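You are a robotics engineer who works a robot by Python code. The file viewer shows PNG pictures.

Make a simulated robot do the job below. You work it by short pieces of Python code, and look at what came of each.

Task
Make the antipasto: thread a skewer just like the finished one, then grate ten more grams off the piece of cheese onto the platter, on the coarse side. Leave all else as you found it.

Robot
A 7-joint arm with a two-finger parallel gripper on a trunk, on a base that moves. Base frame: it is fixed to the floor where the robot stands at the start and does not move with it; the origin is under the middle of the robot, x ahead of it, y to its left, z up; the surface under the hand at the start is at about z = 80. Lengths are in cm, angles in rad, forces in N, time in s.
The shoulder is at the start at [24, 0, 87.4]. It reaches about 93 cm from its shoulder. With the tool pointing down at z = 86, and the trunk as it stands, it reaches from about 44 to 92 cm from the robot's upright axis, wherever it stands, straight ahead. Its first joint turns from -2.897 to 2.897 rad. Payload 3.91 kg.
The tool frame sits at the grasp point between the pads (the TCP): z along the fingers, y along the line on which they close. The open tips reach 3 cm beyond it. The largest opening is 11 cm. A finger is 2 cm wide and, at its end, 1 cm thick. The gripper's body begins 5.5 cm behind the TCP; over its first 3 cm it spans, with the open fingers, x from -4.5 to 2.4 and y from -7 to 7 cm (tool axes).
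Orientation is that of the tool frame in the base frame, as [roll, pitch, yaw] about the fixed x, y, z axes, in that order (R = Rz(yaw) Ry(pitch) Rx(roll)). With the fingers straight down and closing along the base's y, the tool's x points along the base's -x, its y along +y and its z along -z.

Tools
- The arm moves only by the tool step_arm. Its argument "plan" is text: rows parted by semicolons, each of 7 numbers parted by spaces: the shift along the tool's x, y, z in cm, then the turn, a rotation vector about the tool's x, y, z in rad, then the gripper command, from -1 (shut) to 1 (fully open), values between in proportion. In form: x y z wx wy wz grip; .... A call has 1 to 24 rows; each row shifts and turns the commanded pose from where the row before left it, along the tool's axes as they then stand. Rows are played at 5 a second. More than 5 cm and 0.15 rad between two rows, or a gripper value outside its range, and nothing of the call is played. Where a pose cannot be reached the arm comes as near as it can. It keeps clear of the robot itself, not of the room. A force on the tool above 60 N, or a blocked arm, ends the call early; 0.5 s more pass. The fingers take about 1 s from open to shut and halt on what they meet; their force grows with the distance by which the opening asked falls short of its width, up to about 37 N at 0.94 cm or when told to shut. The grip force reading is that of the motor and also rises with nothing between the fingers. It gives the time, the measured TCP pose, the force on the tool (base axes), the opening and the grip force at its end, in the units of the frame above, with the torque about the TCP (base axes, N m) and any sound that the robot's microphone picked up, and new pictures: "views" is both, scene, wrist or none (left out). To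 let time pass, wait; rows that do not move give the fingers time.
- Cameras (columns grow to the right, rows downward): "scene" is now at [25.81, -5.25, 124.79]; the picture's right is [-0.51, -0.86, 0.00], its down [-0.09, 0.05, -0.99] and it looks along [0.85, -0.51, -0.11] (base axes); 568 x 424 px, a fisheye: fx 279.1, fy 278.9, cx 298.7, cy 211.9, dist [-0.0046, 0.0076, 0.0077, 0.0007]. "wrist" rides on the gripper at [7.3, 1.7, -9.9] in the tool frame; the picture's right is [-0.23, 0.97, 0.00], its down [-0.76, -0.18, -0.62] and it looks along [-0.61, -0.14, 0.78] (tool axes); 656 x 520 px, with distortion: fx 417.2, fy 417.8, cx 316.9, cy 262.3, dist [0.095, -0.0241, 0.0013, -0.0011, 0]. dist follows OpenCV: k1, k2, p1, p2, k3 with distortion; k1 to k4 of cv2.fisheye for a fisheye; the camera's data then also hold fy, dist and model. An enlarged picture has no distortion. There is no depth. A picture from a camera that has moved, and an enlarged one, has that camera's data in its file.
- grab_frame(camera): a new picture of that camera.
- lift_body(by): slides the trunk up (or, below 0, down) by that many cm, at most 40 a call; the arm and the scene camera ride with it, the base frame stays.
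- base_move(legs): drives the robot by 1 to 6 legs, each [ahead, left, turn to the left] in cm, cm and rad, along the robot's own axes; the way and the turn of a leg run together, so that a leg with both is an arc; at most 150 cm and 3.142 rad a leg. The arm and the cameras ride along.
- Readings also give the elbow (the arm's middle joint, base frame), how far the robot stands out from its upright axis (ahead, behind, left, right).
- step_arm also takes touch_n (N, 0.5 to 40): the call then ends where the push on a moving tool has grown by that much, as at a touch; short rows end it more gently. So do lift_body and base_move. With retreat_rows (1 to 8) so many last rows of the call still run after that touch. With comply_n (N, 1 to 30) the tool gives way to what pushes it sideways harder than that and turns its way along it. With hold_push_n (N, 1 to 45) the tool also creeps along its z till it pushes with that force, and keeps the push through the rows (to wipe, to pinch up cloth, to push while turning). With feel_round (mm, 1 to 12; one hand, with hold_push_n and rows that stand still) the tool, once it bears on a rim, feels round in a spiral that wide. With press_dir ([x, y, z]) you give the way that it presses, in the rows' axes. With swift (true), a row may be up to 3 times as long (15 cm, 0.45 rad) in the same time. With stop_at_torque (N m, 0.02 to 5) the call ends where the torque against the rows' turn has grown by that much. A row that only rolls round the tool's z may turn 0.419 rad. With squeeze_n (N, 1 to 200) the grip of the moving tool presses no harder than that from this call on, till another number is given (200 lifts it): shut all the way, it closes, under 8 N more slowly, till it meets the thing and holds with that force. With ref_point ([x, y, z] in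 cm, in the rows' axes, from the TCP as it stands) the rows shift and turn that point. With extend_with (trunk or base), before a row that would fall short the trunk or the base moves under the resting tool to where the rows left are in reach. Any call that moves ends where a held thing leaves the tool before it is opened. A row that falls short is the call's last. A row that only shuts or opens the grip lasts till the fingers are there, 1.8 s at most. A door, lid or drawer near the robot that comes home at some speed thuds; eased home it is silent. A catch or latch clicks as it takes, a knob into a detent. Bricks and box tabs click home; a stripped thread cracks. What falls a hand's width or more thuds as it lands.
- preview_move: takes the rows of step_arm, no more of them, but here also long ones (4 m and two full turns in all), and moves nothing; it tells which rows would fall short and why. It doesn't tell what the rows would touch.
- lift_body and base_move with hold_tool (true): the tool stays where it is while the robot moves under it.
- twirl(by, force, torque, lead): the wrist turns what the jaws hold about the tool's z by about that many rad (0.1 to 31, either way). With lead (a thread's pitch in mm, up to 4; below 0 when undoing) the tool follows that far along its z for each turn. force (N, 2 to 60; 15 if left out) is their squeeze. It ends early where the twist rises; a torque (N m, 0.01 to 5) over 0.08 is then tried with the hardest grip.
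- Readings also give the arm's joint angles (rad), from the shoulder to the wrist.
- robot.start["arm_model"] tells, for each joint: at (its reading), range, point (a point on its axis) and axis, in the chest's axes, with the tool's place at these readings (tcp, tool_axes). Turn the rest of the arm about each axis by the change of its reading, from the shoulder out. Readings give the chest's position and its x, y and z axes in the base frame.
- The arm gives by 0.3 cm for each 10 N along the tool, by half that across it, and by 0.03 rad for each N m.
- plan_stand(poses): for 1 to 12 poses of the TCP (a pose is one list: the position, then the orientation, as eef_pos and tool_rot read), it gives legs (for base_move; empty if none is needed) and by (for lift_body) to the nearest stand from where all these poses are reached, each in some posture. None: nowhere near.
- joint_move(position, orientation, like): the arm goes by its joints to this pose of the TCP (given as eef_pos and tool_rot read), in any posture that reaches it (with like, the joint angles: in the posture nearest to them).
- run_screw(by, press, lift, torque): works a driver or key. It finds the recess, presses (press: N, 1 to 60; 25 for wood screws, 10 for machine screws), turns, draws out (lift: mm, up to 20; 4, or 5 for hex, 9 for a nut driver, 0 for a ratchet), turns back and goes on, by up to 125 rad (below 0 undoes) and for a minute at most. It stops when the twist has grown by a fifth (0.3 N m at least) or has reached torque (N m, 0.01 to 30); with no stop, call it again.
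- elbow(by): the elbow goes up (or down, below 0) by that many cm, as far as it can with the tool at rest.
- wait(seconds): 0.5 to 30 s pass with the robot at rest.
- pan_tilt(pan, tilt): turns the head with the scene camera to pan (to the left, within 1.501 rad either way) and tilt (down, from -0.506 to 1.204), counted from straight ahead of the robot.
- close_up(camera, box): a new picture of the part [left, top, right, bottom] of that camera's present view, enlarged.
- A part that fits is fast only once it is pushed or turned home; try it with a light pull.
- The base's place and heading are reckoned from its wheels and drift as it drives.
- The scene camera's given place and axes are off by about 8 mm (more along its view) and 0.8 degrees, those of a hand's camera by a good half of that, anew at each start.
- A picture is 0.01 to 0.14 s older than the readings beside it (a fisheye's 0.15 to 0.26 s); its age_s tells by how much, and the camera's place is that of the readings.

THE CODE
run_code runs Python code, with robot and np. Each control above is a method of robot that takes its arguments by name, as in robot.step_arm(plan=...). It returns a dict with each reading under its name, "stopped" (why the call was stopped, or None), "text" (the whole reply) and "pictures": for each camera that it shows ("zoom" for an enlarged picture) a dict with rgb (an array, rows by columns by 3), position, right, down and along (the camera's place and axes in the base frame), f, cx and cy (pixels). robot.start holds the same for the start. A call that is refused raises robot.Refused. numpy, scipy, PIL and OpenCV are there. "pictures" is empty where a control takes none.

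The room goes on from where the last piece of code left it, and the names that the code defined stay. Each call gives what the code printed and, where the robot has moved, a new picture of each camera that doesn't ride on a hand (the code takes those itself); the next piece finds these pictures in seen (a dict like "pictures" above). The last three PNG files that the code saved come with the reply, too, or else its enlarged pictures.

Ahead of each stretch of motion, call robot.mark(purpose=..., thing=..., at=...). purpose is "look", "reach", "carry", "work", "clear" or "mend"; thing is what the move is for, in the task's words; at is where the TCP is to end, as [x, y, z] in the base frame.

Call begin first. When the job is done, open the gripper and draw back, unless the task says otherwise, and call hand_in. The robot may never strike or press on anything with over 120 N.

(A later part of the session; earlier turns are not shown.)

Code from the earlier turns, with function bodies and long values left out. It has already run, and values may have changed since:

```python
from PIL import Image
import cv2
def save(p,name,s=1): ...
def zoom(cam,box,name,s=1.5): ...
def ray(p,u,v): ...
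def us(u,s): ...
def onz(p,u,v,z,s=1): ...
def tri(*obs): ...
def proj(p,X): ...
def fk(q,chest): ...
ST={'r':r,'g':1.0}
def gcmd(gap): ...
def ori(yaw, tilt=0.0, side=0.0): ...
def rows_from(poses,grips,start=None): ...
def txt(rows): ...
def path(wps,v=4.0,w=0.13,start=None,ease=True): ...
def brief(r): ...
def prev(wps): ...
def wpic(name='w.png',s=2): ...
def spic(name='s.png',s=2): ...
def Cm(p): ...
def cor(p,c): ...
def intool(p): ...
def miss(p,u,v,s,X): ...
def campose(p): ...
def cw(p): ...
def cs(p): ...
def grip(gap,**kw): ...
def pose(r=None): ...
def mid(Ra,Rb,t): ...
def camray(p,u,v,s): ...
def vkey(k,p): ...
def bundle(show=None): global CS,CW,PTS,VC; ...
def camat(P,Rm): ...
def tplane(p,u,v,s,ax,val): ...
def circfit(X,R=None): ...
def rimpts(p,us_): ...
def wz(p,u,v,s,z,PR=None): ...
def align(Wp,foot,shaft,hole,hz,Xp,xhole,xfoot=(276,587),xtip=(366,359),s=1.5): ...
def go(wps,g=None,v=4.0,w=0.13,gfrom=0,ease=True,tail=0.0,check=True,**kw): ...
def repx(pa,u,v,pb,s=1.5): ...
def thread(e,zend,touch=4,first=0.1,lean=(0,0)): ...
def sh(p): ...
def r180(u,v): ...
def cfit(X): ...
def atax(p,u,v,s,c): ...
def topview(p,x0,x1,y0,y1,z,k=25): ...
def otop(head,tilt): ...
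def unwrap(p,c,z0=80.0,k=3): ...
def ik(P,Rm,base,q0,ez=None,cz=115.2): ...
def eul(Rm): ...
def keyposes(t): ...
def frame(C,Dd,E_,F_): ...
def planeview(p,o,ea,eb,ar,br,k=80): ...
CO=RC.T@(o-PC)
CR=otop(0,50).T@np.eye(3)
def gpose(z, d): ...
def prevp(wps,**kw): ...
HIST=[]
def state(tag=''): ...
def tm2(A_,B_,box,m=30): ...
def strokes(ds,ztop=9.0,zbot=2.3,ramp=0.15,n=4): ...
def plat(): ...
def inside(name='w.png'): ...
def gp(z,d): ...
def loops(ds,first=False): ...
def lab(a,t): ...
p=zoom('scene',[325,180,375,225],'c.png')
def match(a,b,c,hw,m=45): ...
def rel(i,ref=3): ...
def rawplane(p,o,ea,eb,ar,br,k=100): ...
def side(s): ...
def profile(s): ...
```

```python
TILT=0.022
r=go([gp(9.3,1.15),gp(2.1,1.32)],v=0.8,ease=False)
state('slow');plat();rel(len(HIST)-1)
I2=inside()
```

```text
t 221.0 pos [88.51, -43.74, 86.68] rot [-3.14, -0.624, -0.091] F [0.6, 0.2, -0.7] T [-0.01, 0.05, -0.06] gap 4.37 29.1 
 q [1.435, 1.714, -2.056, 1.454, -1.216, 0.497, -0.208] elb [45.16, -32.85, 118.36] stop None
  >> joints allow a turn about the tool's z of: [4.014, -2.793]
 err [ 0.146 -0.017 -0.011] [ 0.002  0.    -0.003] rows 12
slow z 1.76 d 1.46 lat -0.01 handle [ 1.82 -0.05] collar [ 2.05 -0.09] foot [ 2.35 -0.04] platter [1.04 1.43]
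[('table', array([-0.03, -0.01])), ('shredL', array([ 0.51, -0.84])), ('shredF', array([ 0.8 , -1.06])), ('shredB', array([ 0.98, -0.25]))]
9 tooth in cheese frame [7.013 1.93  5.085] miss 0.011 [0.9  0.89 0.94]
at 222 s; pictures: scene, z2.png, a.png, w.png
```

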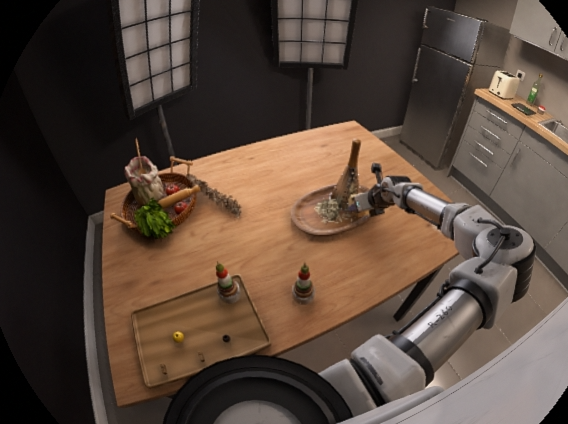

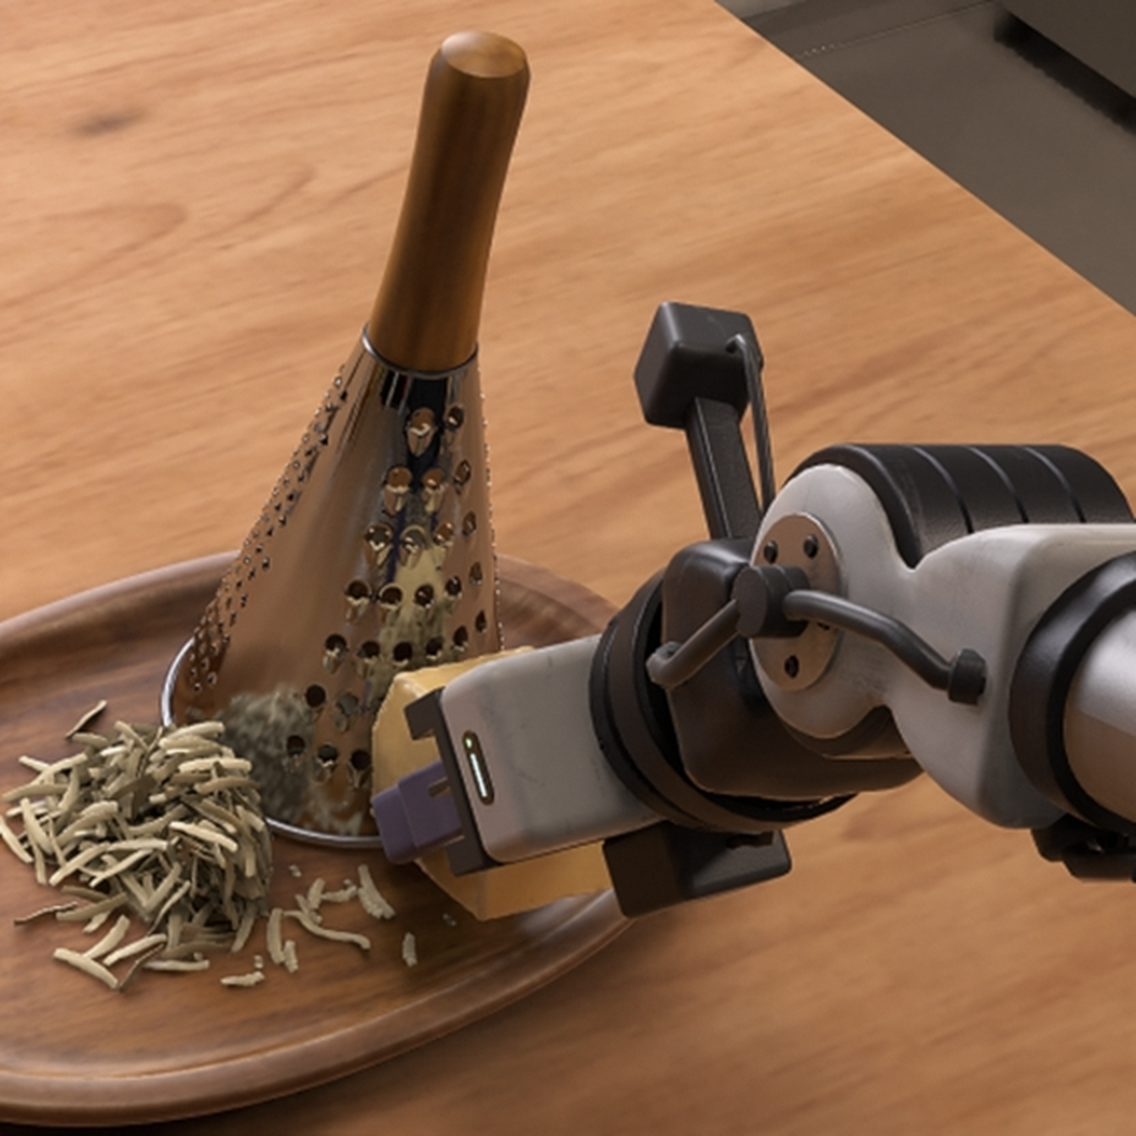

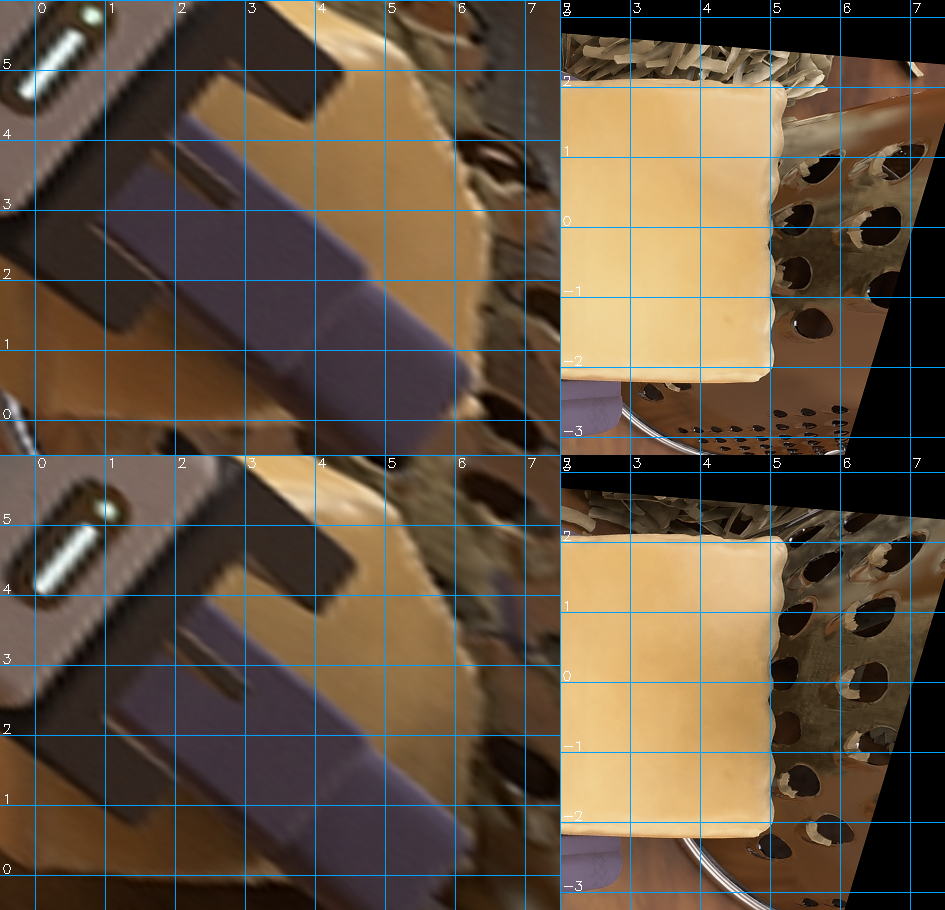

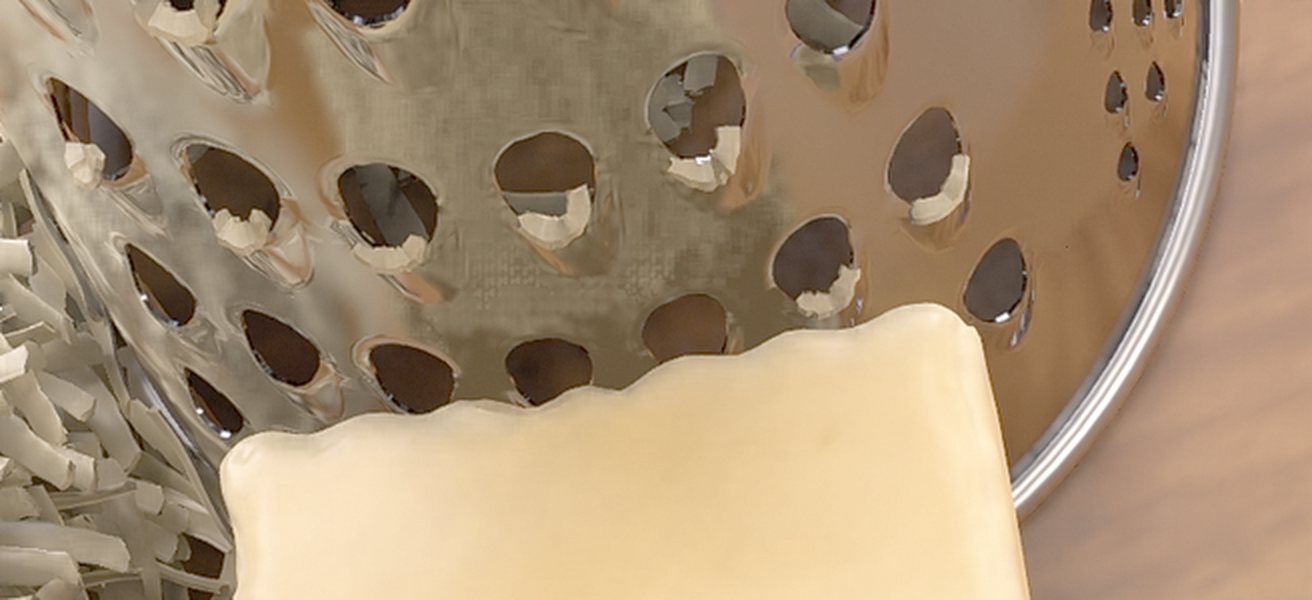

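```python
def play(ps,**kw):
    st=ST.get('cmd') or pose();rows=rows_from(ps,[ST['g']]*len(ps),st)
    for i in range(0,len(rows),24):
        r=robot.step_arm(plan=txt(rows[i:i+24]),views='none',**kw);ST['r']=r
        bad=r['stopped'] or 'out of reach' in r['text']
        if bad: break
    ST['cmd']=None if bad else ps[-1];brief(r);return r
LAT=0.1
ps=[gp(3.5,1.0),gp(7,0.9),gp(10,1.1),gp(10,1.3)]+[gp(9-6.9*t,1.58+0.14*t) for t in np.linspace(0,1,9)]
r=play(ps)
state('slow2');plat();rel(len(HIST)-1)
I3=inside()
```

```text
t 224.5 pos [88.79, -43.58, 86.33] rot [-3.14, -0.624, -0.091] F [-0.3, -0.6, -0.7] T [0.0, 0.0, 0.03] gap 4.37 29.8 
 q [1.424, 1.71, -2.061, 1.45, -1.225, 0.492, -0.194] elb [45.68, -32.7, 118.6] stop None
  >> joints allow a turn about the tool's z of: [4.014, -2.793]
slow2 z 1.44 d 1.87 lat 0.20 handle [1.8 0. ] collar [ 2.03 -0.04] foot [ 2.33 -0.03] platter [1.04 1.43]
[('table', array([-0.04, -0.01])), ('shredL', array([ 0.51, -0.84])), ('shredF', array([ 0.8 , -1.06])), ('shredB', array([ 0.98, -0.25]))]
10 tooth in cheese frame [6.581 1.597 5.231] miss 0.03 [0.87 0.93 0.93]
at 225 s; pictures: scene, z2.png, a.png, w.png
```

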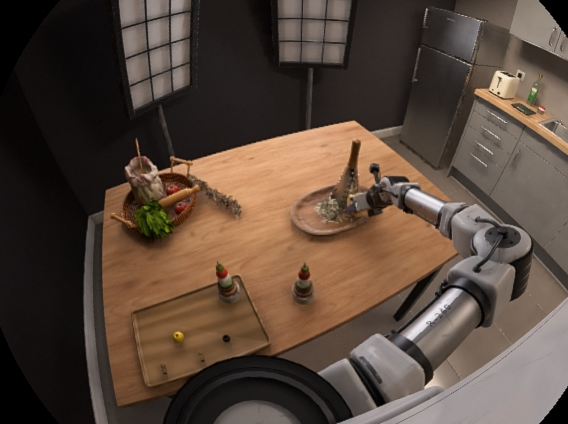

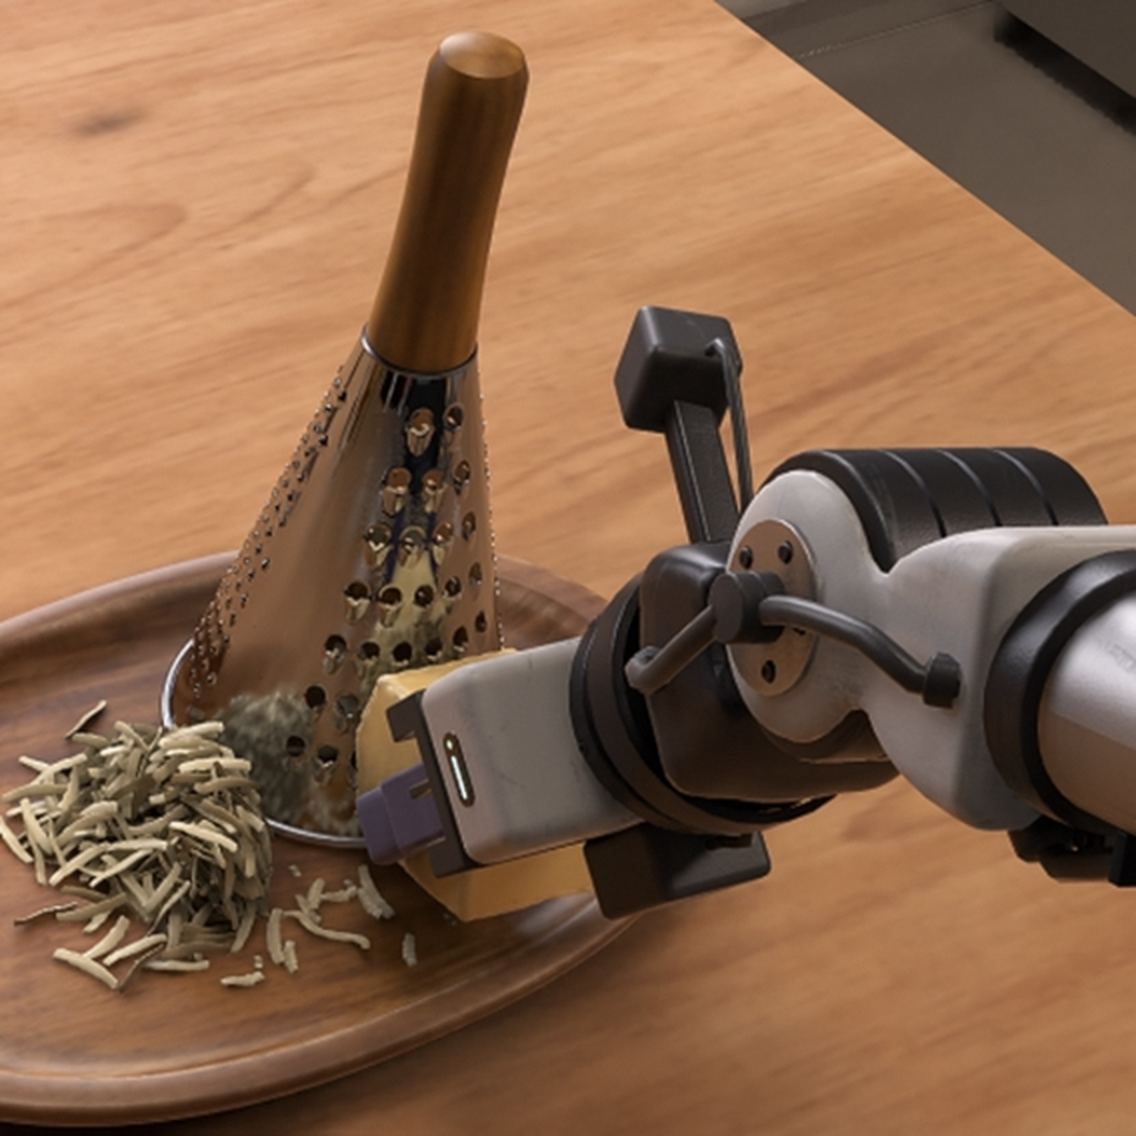

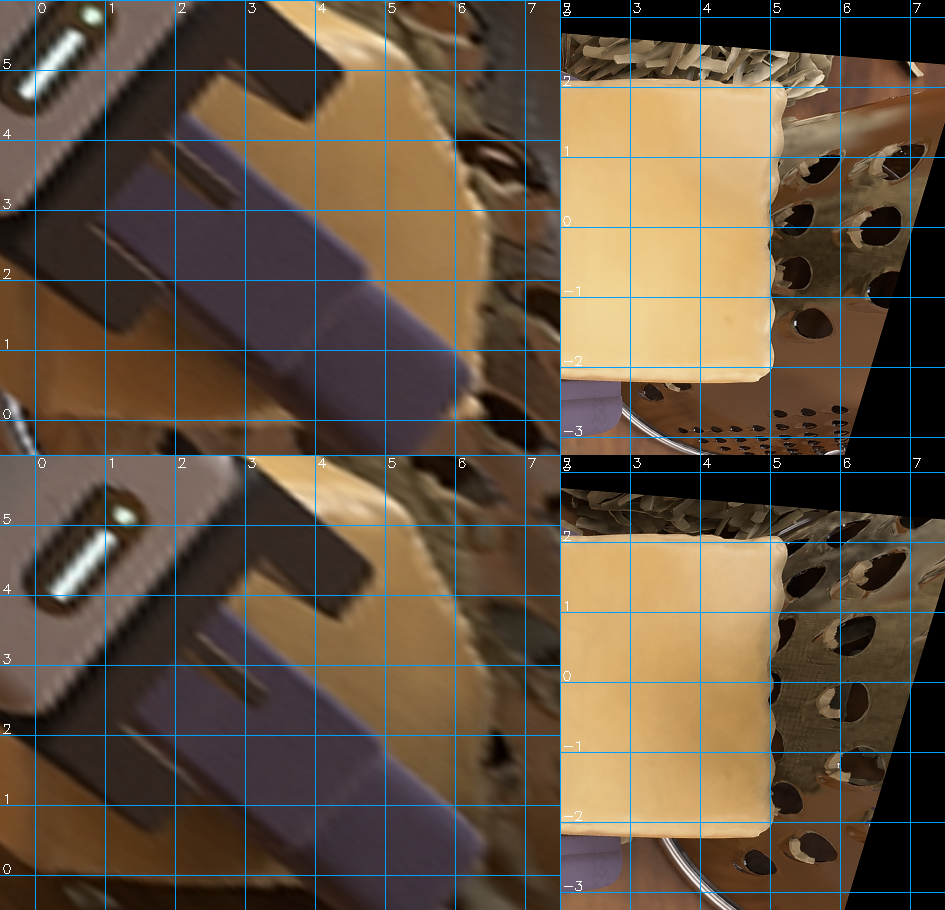

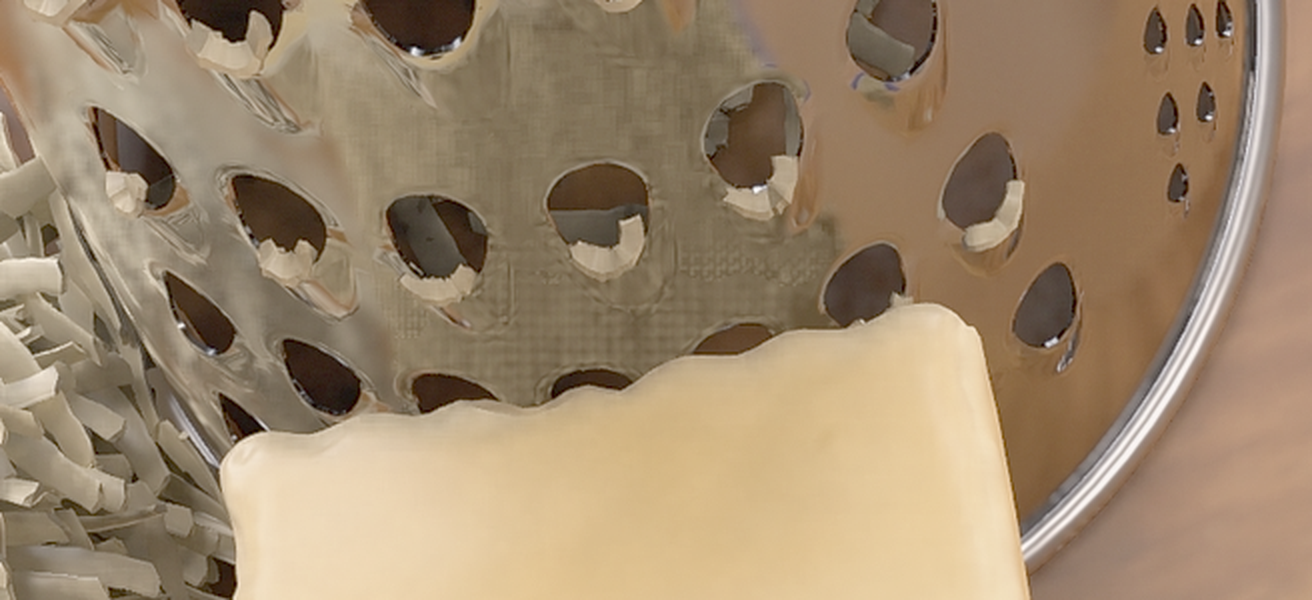

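```python
import inspect
k=zoom('scene',[290,130,430,260],'z1.png',2)
w=robot.grab_frame(camera='wrist')['pictures']['wrist'];Image.fromarray(w['rgb']).resize((1312,1040),Image.LANCZOS).save('z2.png')
inside()
print(ST['r']['text'])
```

```text
t: 224.5
eef_pos: [88.79, -43.58, 86.33]
tool_rot: [-3.14, -0.624, -0.091]
contact_force: [-0.3, -0.6, -0.7]
torque: [0.0, 0.0, 0.03]
finger_gap: 4.37
finger_force: 29.8
joint angles: [1.424, 1.71, -2.061, 1.45, -1.225, 0.492, -0.194]
elbow: [45.68, -32.7, 118.6]
joints allow a turn about the tool's z of: [4.014, -2.793]
trunk travel left (down, up): [-66.6, 1.7]
robot x, y, heading: [18.57, 6.46, -0.133]
stands out: [79.2, 34.0, 34.0, 45.9]
chest position: [32.1, 4.26, 115.11]
chest axes: [[0.9913, -0.1315, -0.0002], [0.1315, 0.9913, 0.0002], [0.0002, -0.0002, 1.0]]
head pan, tilt: [-0.302, 0.799]
at 225 s; pictures: z1.png, z2.png, w.png
```

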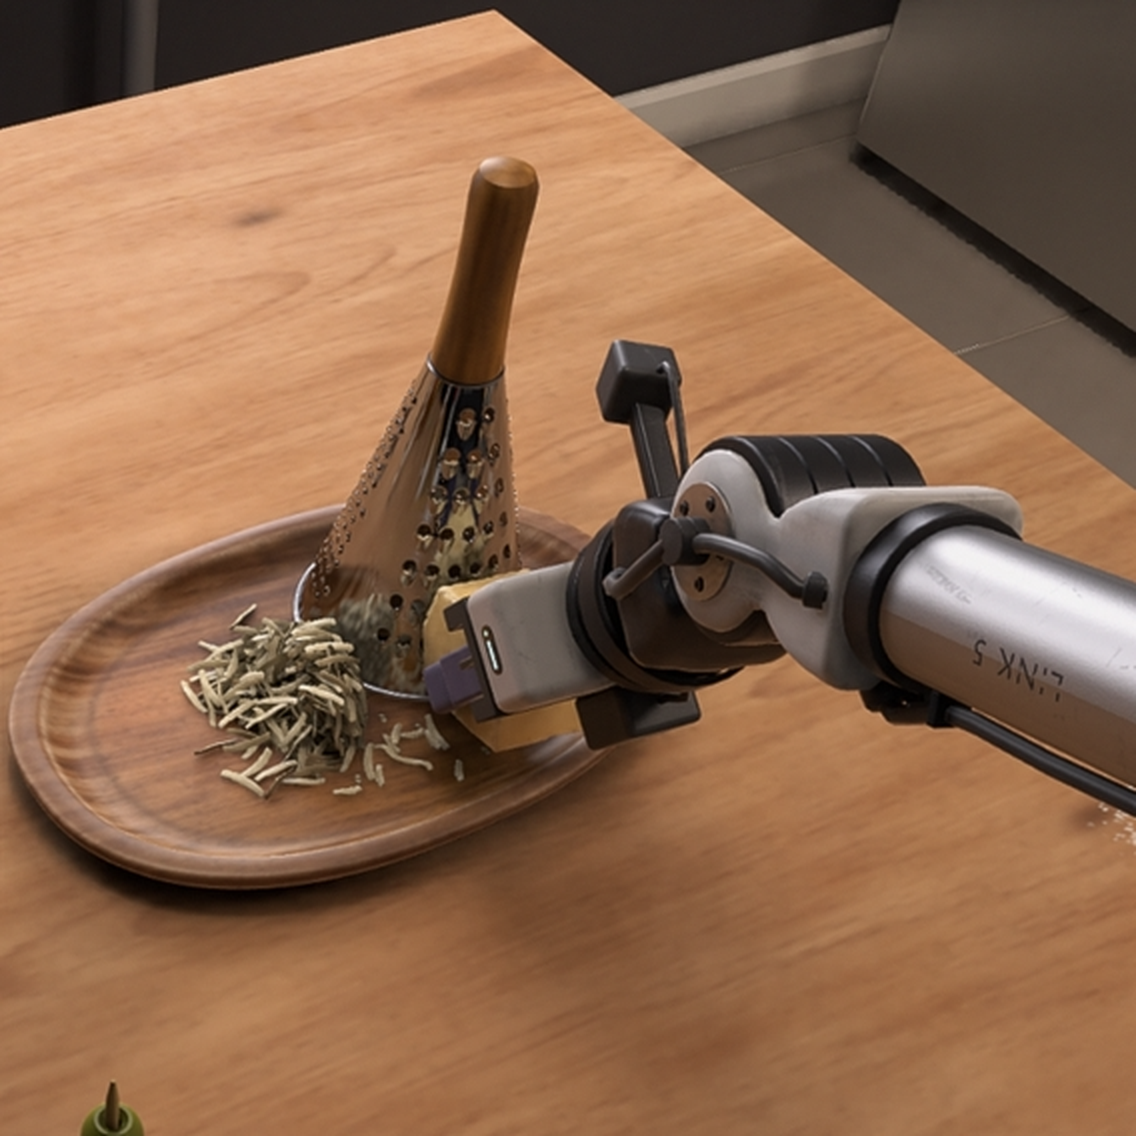

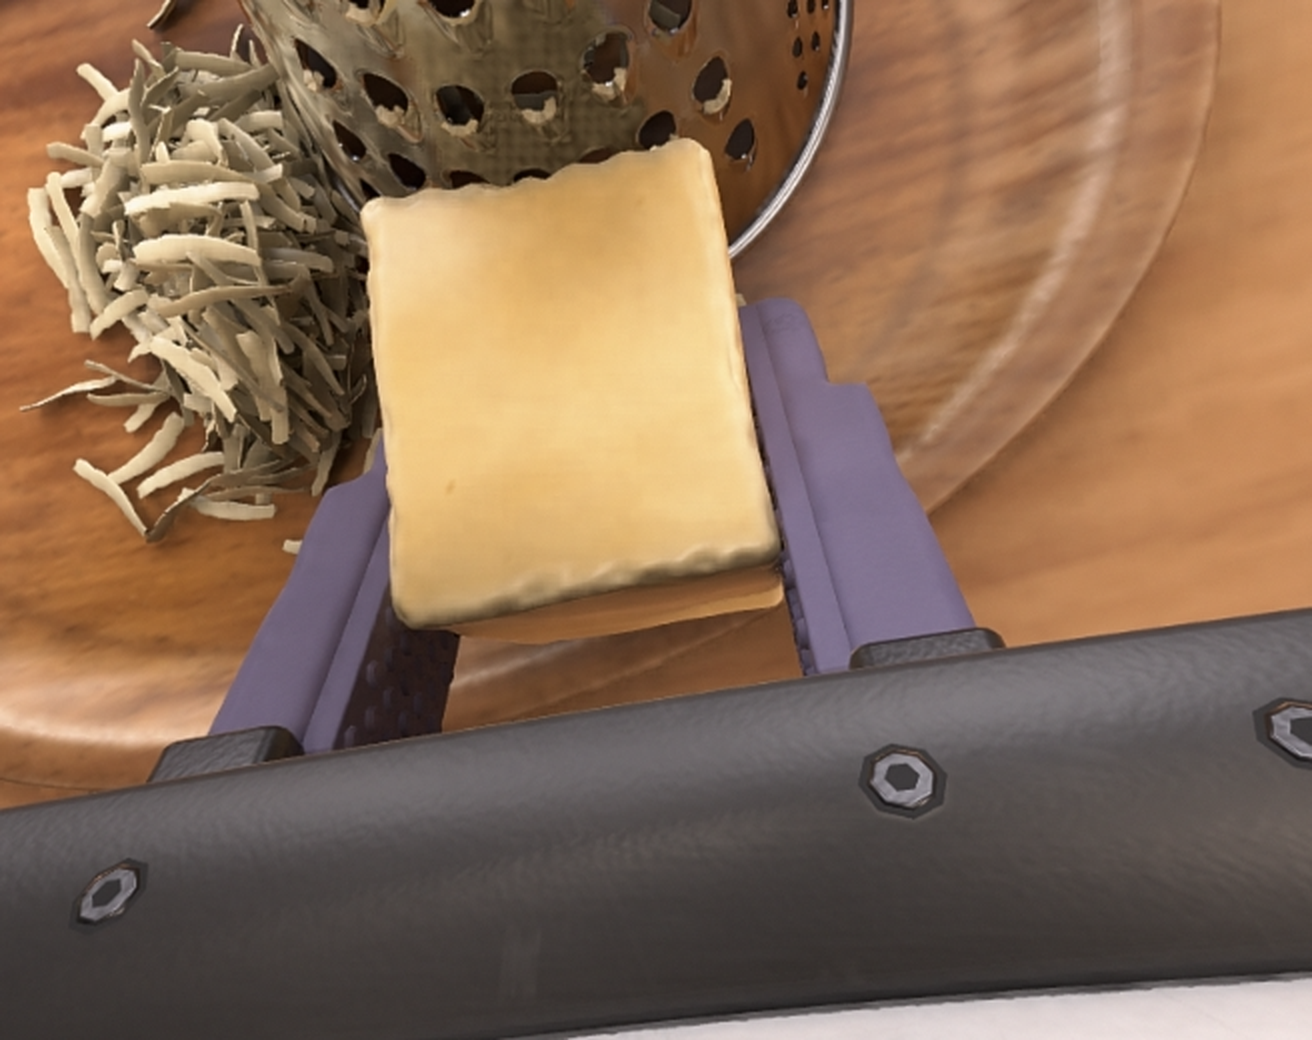

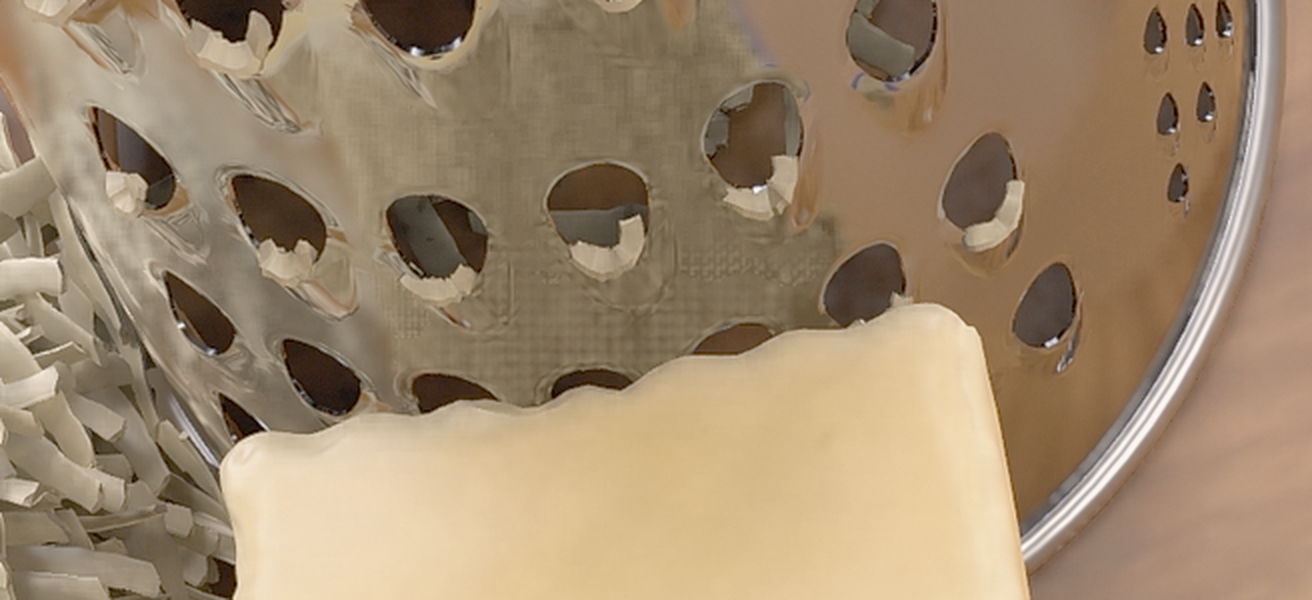

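```python
import time
def strk(ds,zt=10.0,zb=2.2,n=7,lead=0.04):
    ps=[]
    for d in ds:
        ps+=[gp(zb+0.3,d-0.55),gp((zt+zb)/2+0.5,d-0.8),gp(zt+0.4,d-0.55),gp(zt-0.3,d-0.2)]
        ps+=[gp(zt-0.3+(zb-zt+0.3)*t,d-lead*(1-t)) for t in np.arange(1,n+1)/n]
    st=ST.get('cmd') or pose();rows=rows_from(ps,[ST['g']]*len(ps),st);m=(n+4)*(24//(n+4))
    for i in range(0,len(rows),m):
        r=robot.step_arm(plan=txt(rows[i:i+m]),views='none');ST['r']=r;print(' F',r['contact_force'],r['eef_pos'])
        bad=r['stopped'] or 'out of reach' in r['text']
        if bad: break
    ST['cmd']=None if bad else ps[-1];brief(r);return r
robot.mark(purpose='work',thing='grate the cheese on the coarse side',at=[float(x) for x in gp(2.2,1.87)[0]])
strk([1.76,1.80,1.84,1.87])
state('s17');plat();rel(len(HIST)-1);I4=inside()
```

```text
 F [0.3, -0.2, -1.1] [88.79, -43.19, 86.44]
 F [-1.2, 0.1, -0.6] [88.95, -43.56, 86.51]
t 234.6 pos [88.95, -43.56, 86.51] rot [-3.142, -0.625, -0.091] F [-1.2, 0.1, -0.6] T [0.04, 0.02, 0.0] gap 4.37 29.6 
 q [1.428, 1.7, -2.047, 1.442, -1.232, 0.504, -0.199] elb [45.97, -32.86, 118.11] stop None
  >> joints allow a turn about the tool's z of: [4.014, -2.793]
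s17 z 1.57 d 1.90 lat 0.05 handle [ 1.85 -0.01] collar [ 2.1  -0.06] foot [ 2.38 -0.01] platter [1.05 1.47]
[('table', array([-0.05, -0.01])), ('shredL', array([ 0.51, -0.88])), ('shredF', array([ 0.82, -1.08])), ('shredB', array([ 1.  , -0.24]))]
11 tooth in cheese frame [6.595 1.815 5.217] miss 0.03 [0.87 0.91 0.92]
at 237 s; pictures: scene, z2.png, a.png, w.png
```

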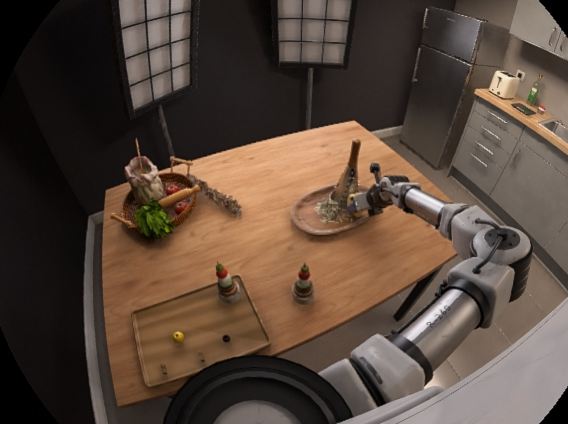

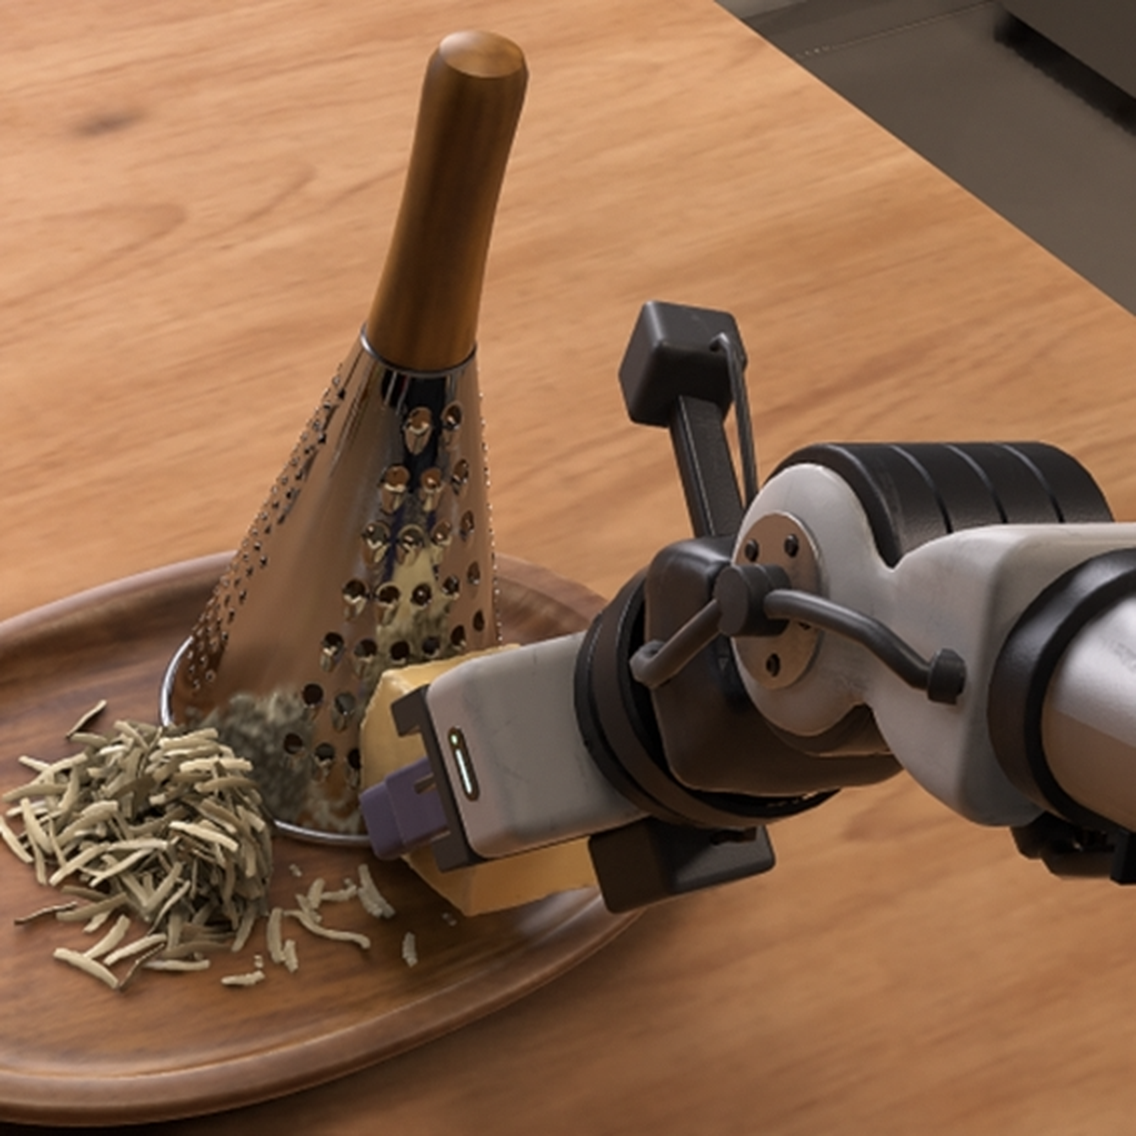

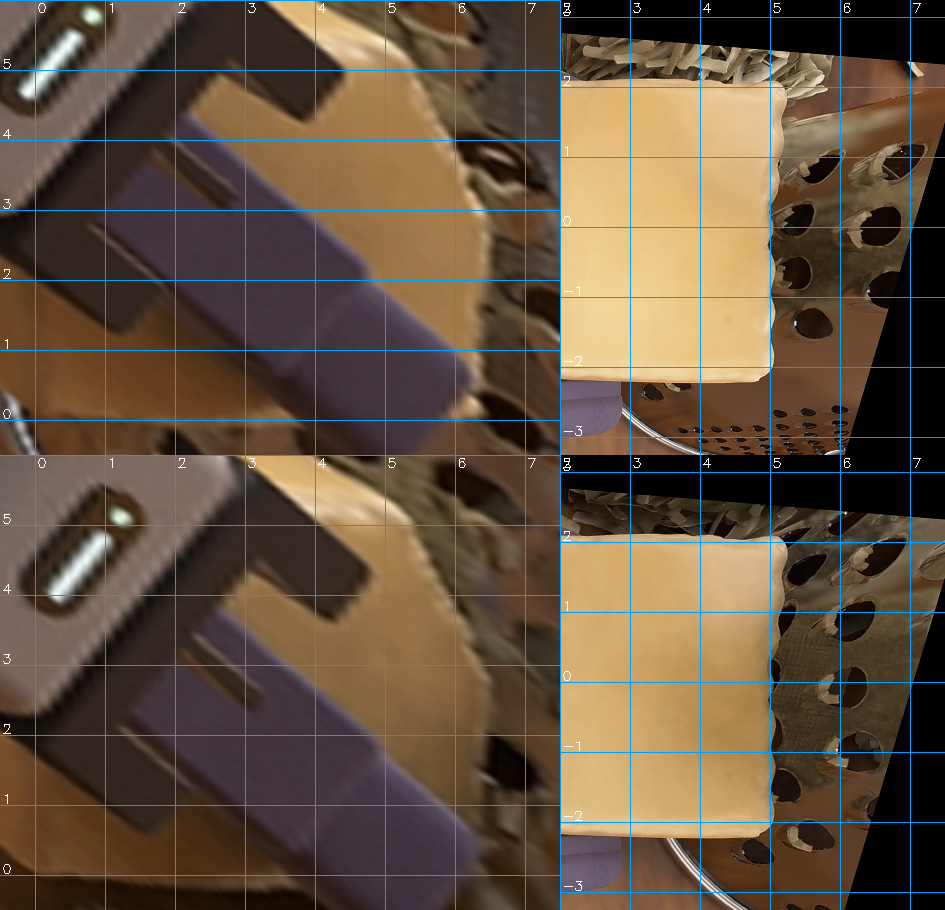

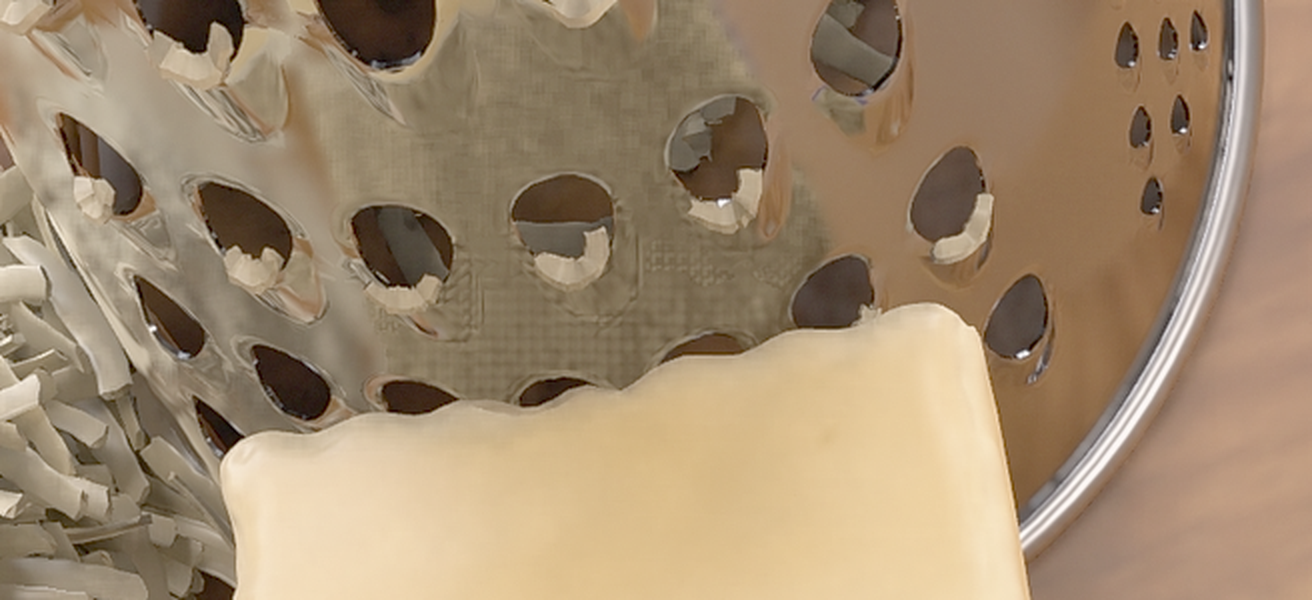

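```python
robot.mark(purpose='work',thing='grate the cheese on the coarse side',at=[float(x) for x in gp(2.2,2.2)[0]])
strk([1.95,2.0,2.05,2.1,2.15,2.2],zt=11,n=8)
state('s23');plat();rel(len(HIST)-1);I5=inside()
```

```text
F [0.6, -0.2, -0.5] [88.86, -43.78, 86.44]
 F [-2.3, 0.7, -0.7] [89.09, -43.64, 86.4]
 F [-2.1, 0.1, -0.6] [89.21, -43.51, 86.33]
t 252.8 pos [89.21, -43.51, 86.33] rot [-3.14, -0.625, -0.093] F [-2.1, 0.1, -0.6] T [-0.02, -0.01, 0.01] gap 4.37 29.7 
 q [1.417, 1.696, -2.047, 1.435, -1.236, 0.503, -0.194] elb [45.84, -32.64, 117.86] stop None
  >> joints allow a turn about the tool's z of: [4.014, -2.793]
s23 z 1.48 d 2.27 lat 0.21 handle [ 2.2  -0.06] collar [ 2.45 -0.1 ] foot [ 2.67 -0.  ] platter [1.26 1.75]
[('table', array([-0.08,  0.09])), ('shredL', array([ 0.62, -1.07])), ('shredF', array([ 1.  , -1.31])), ('shredB', array([ 1.19, -0.26]))]
12 tooth in cheese frame [6.545 1.631 5.205] miss 0.058 [0.85 0.9  0.9 ]
at 255 s; pictures: scene, z2.png, a.png, w.png
```

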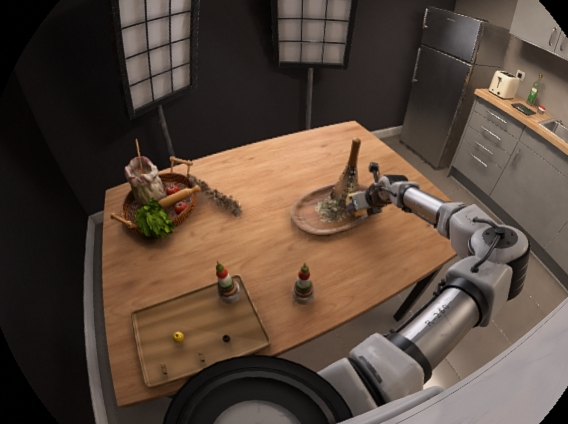

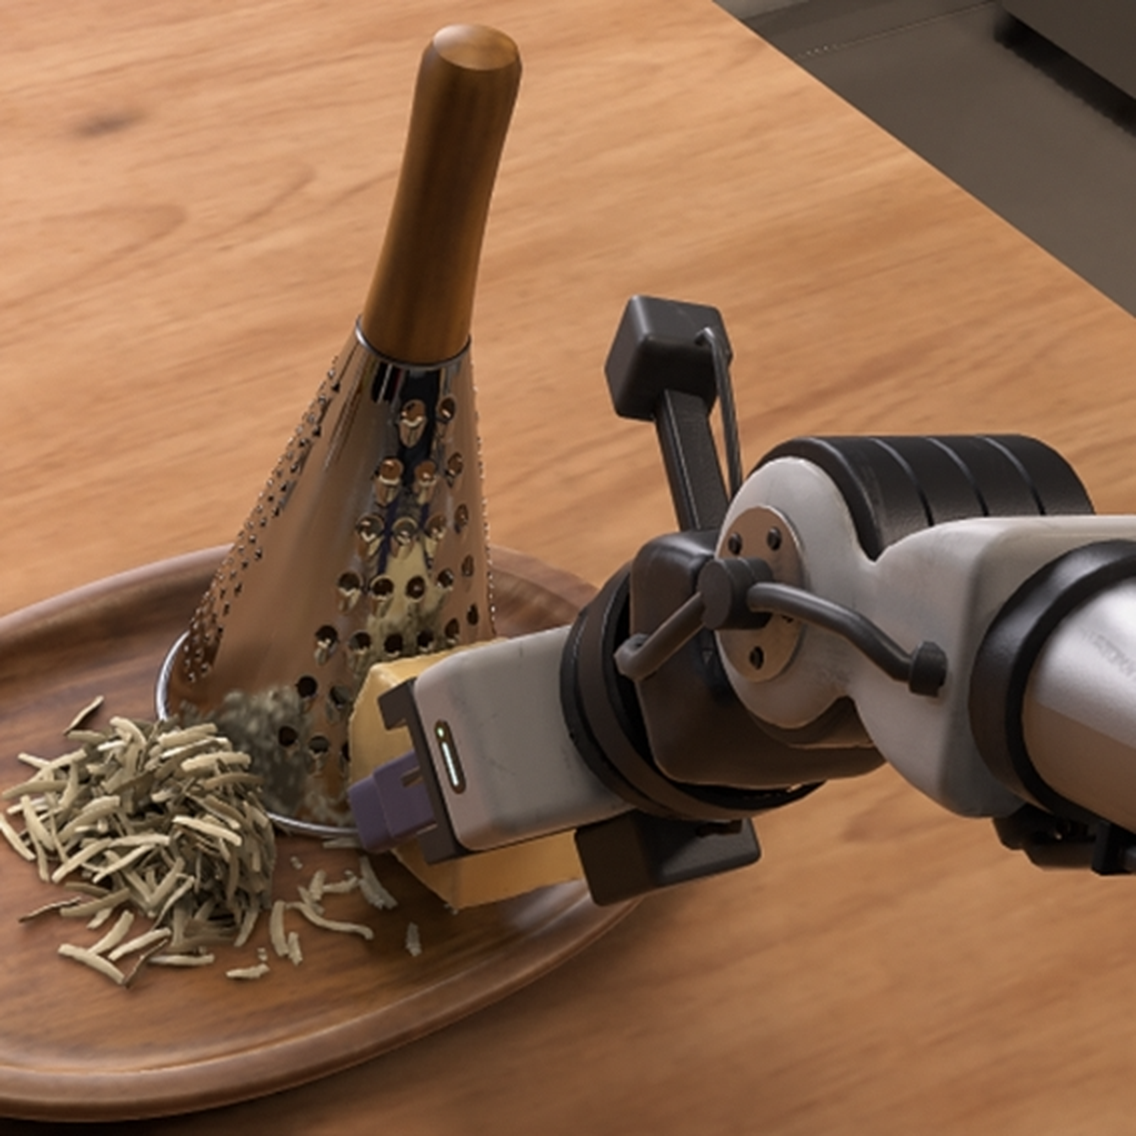

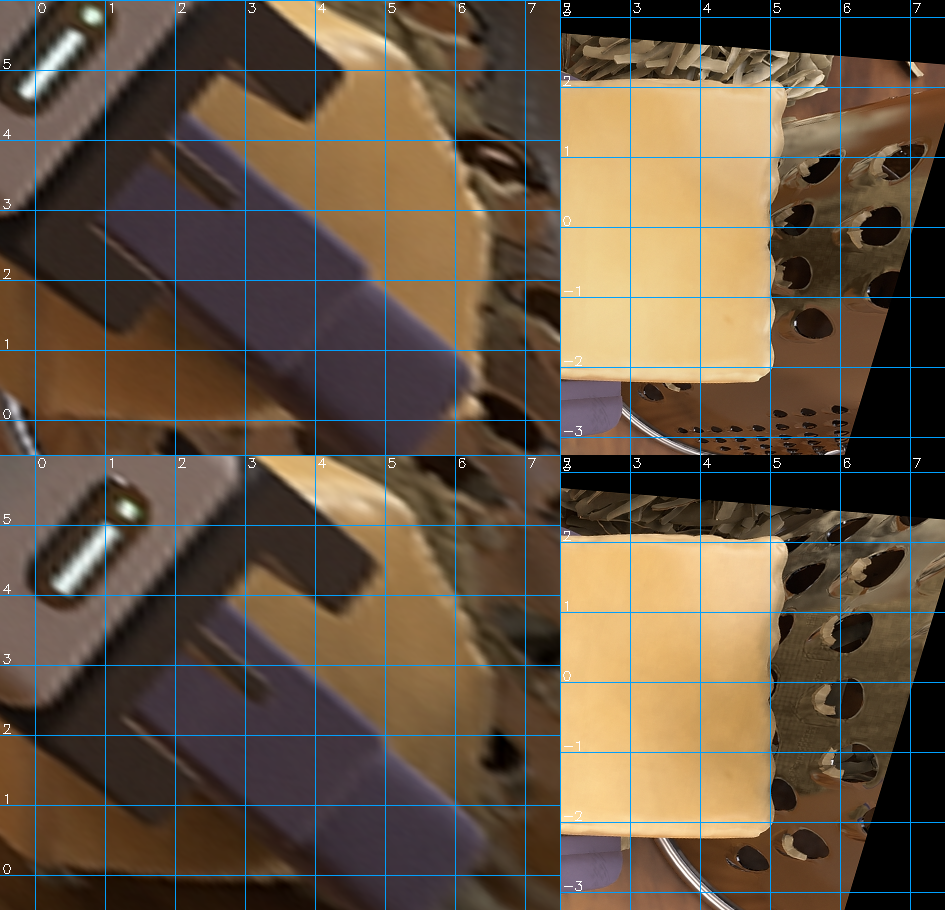

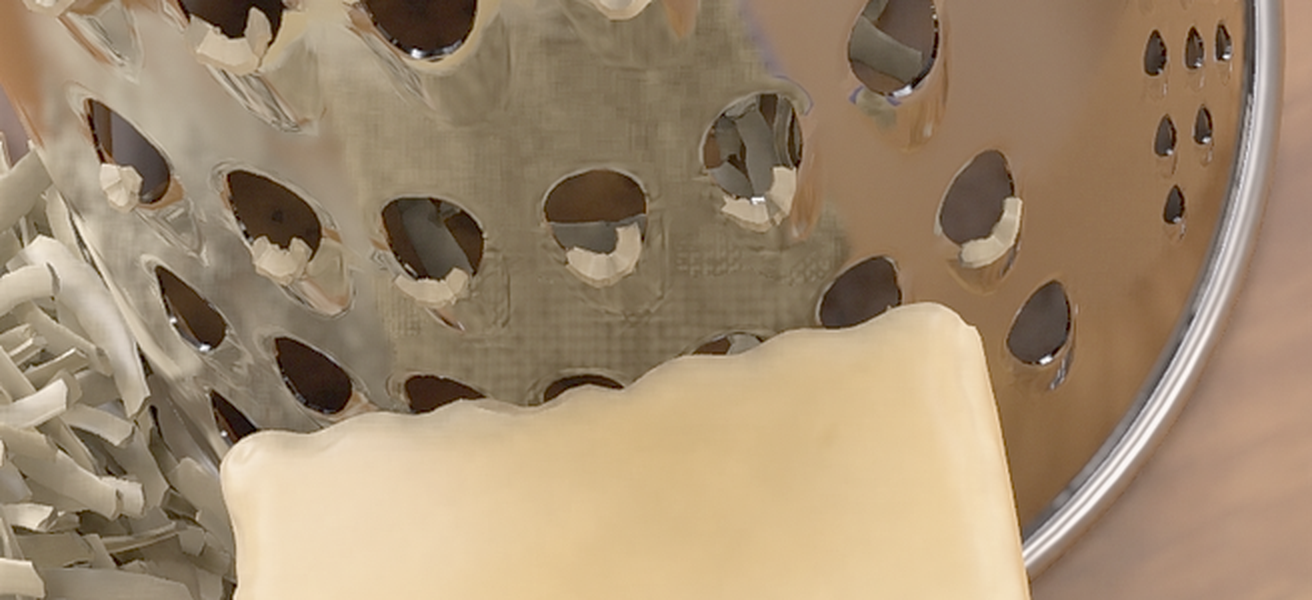

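```python
g=robot.grab_frame(camera='wrist');print(g['text'][:900]);print(g.keys())
for i,s in enumerate(HIST):
    cp=s['Rm'].T@(np.array(s['Wz']['position'])-s['P'])
    pr_=profile(s);n_=pr_[(pr_[:,0]>1.7)&(pr_[:,0]<2.7),1].mean();b_=pr_[(pr_[:,0]>3.7)&(pr_[:,0]<4.8),1].mean()
    print(i,s['P'],cp.round(2),s['F'],round(n_-b_,3))
P,Rm=pose();print(Rm.T@(np.array(g['pictures']['wrist']['position'])-P))
ims=[side(HIST[i]) for i in (3,6,10,11,12)]
Image.fromarray(np.hstack(ims)).save('a.png')
```

```text
taken
dict_keys(['stopped', 'text', 'taken', 'pictures'])
0 [ 87.367 -43.706  92.166] [ 7.43  1.64 -9.84] [0.5, 0.0, -1.6] 0.655
1 [ 88.335 -43.657  92.057] [ 7.39  1.65 -9.93] [-0.6, 0.6, -0.9] 0.605
2 [ 87.721 -43.648  89.217] [ 7.34  1.79 -9.87] [-0.5, -0.1, -1.4] 0.647
3 [ 87.197 -43.446  86.667] [ 7.35  1.71 -9.92] [-0.6, -0.7, -1.6] 0.592
4 [ 87.645 -43.581  87.014] [ 7.31  1.63 -9.77] [-0.7, 0.4, -0.9] 0.64
5 [ 88.827 -43.624  91.769] [ 7.31  1.63 -9.9 ] [-1.6, 0.6, -1.5] 0.667
6 [ 88.663 -43.596  91.094] [ 7.42  1.66 -9.84] [-1.0, -0.1, -1.9] 0.692
7 [ 88.072 -43.59   86.914] [ 7.38  1.6  -9.81] [-1.1, 1.2, -1.0] 0.584
8 [ 89.532 -43.504  95.469] [ 7.34  1.68 -9.83] [-1.0, 0.3, -1.4] 0.618
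9 [ 88.503 -43.662  86.689] [ 7.32  1.63 -9.83] [0.6, 0.2, -0.7] 0.695
10 [ 88.859 -43.488  86.367] [ 7.45  1.6  -9.85] [-0.3, -0.6, -0.7] 0.682
11 [ 88.904 -43.631  86.493] [ 7.28  1.79 -9.85] [-1.2, 0.1, -0.6] 0.685
12 [ 89.278 -43.504  86.403] [ 7.48  1.69 -9.88] [-2.1, 0.1, -0.6] 0.654
[ 7.484  1.695 -9.854]
at 259 s; pictures: a.png
```

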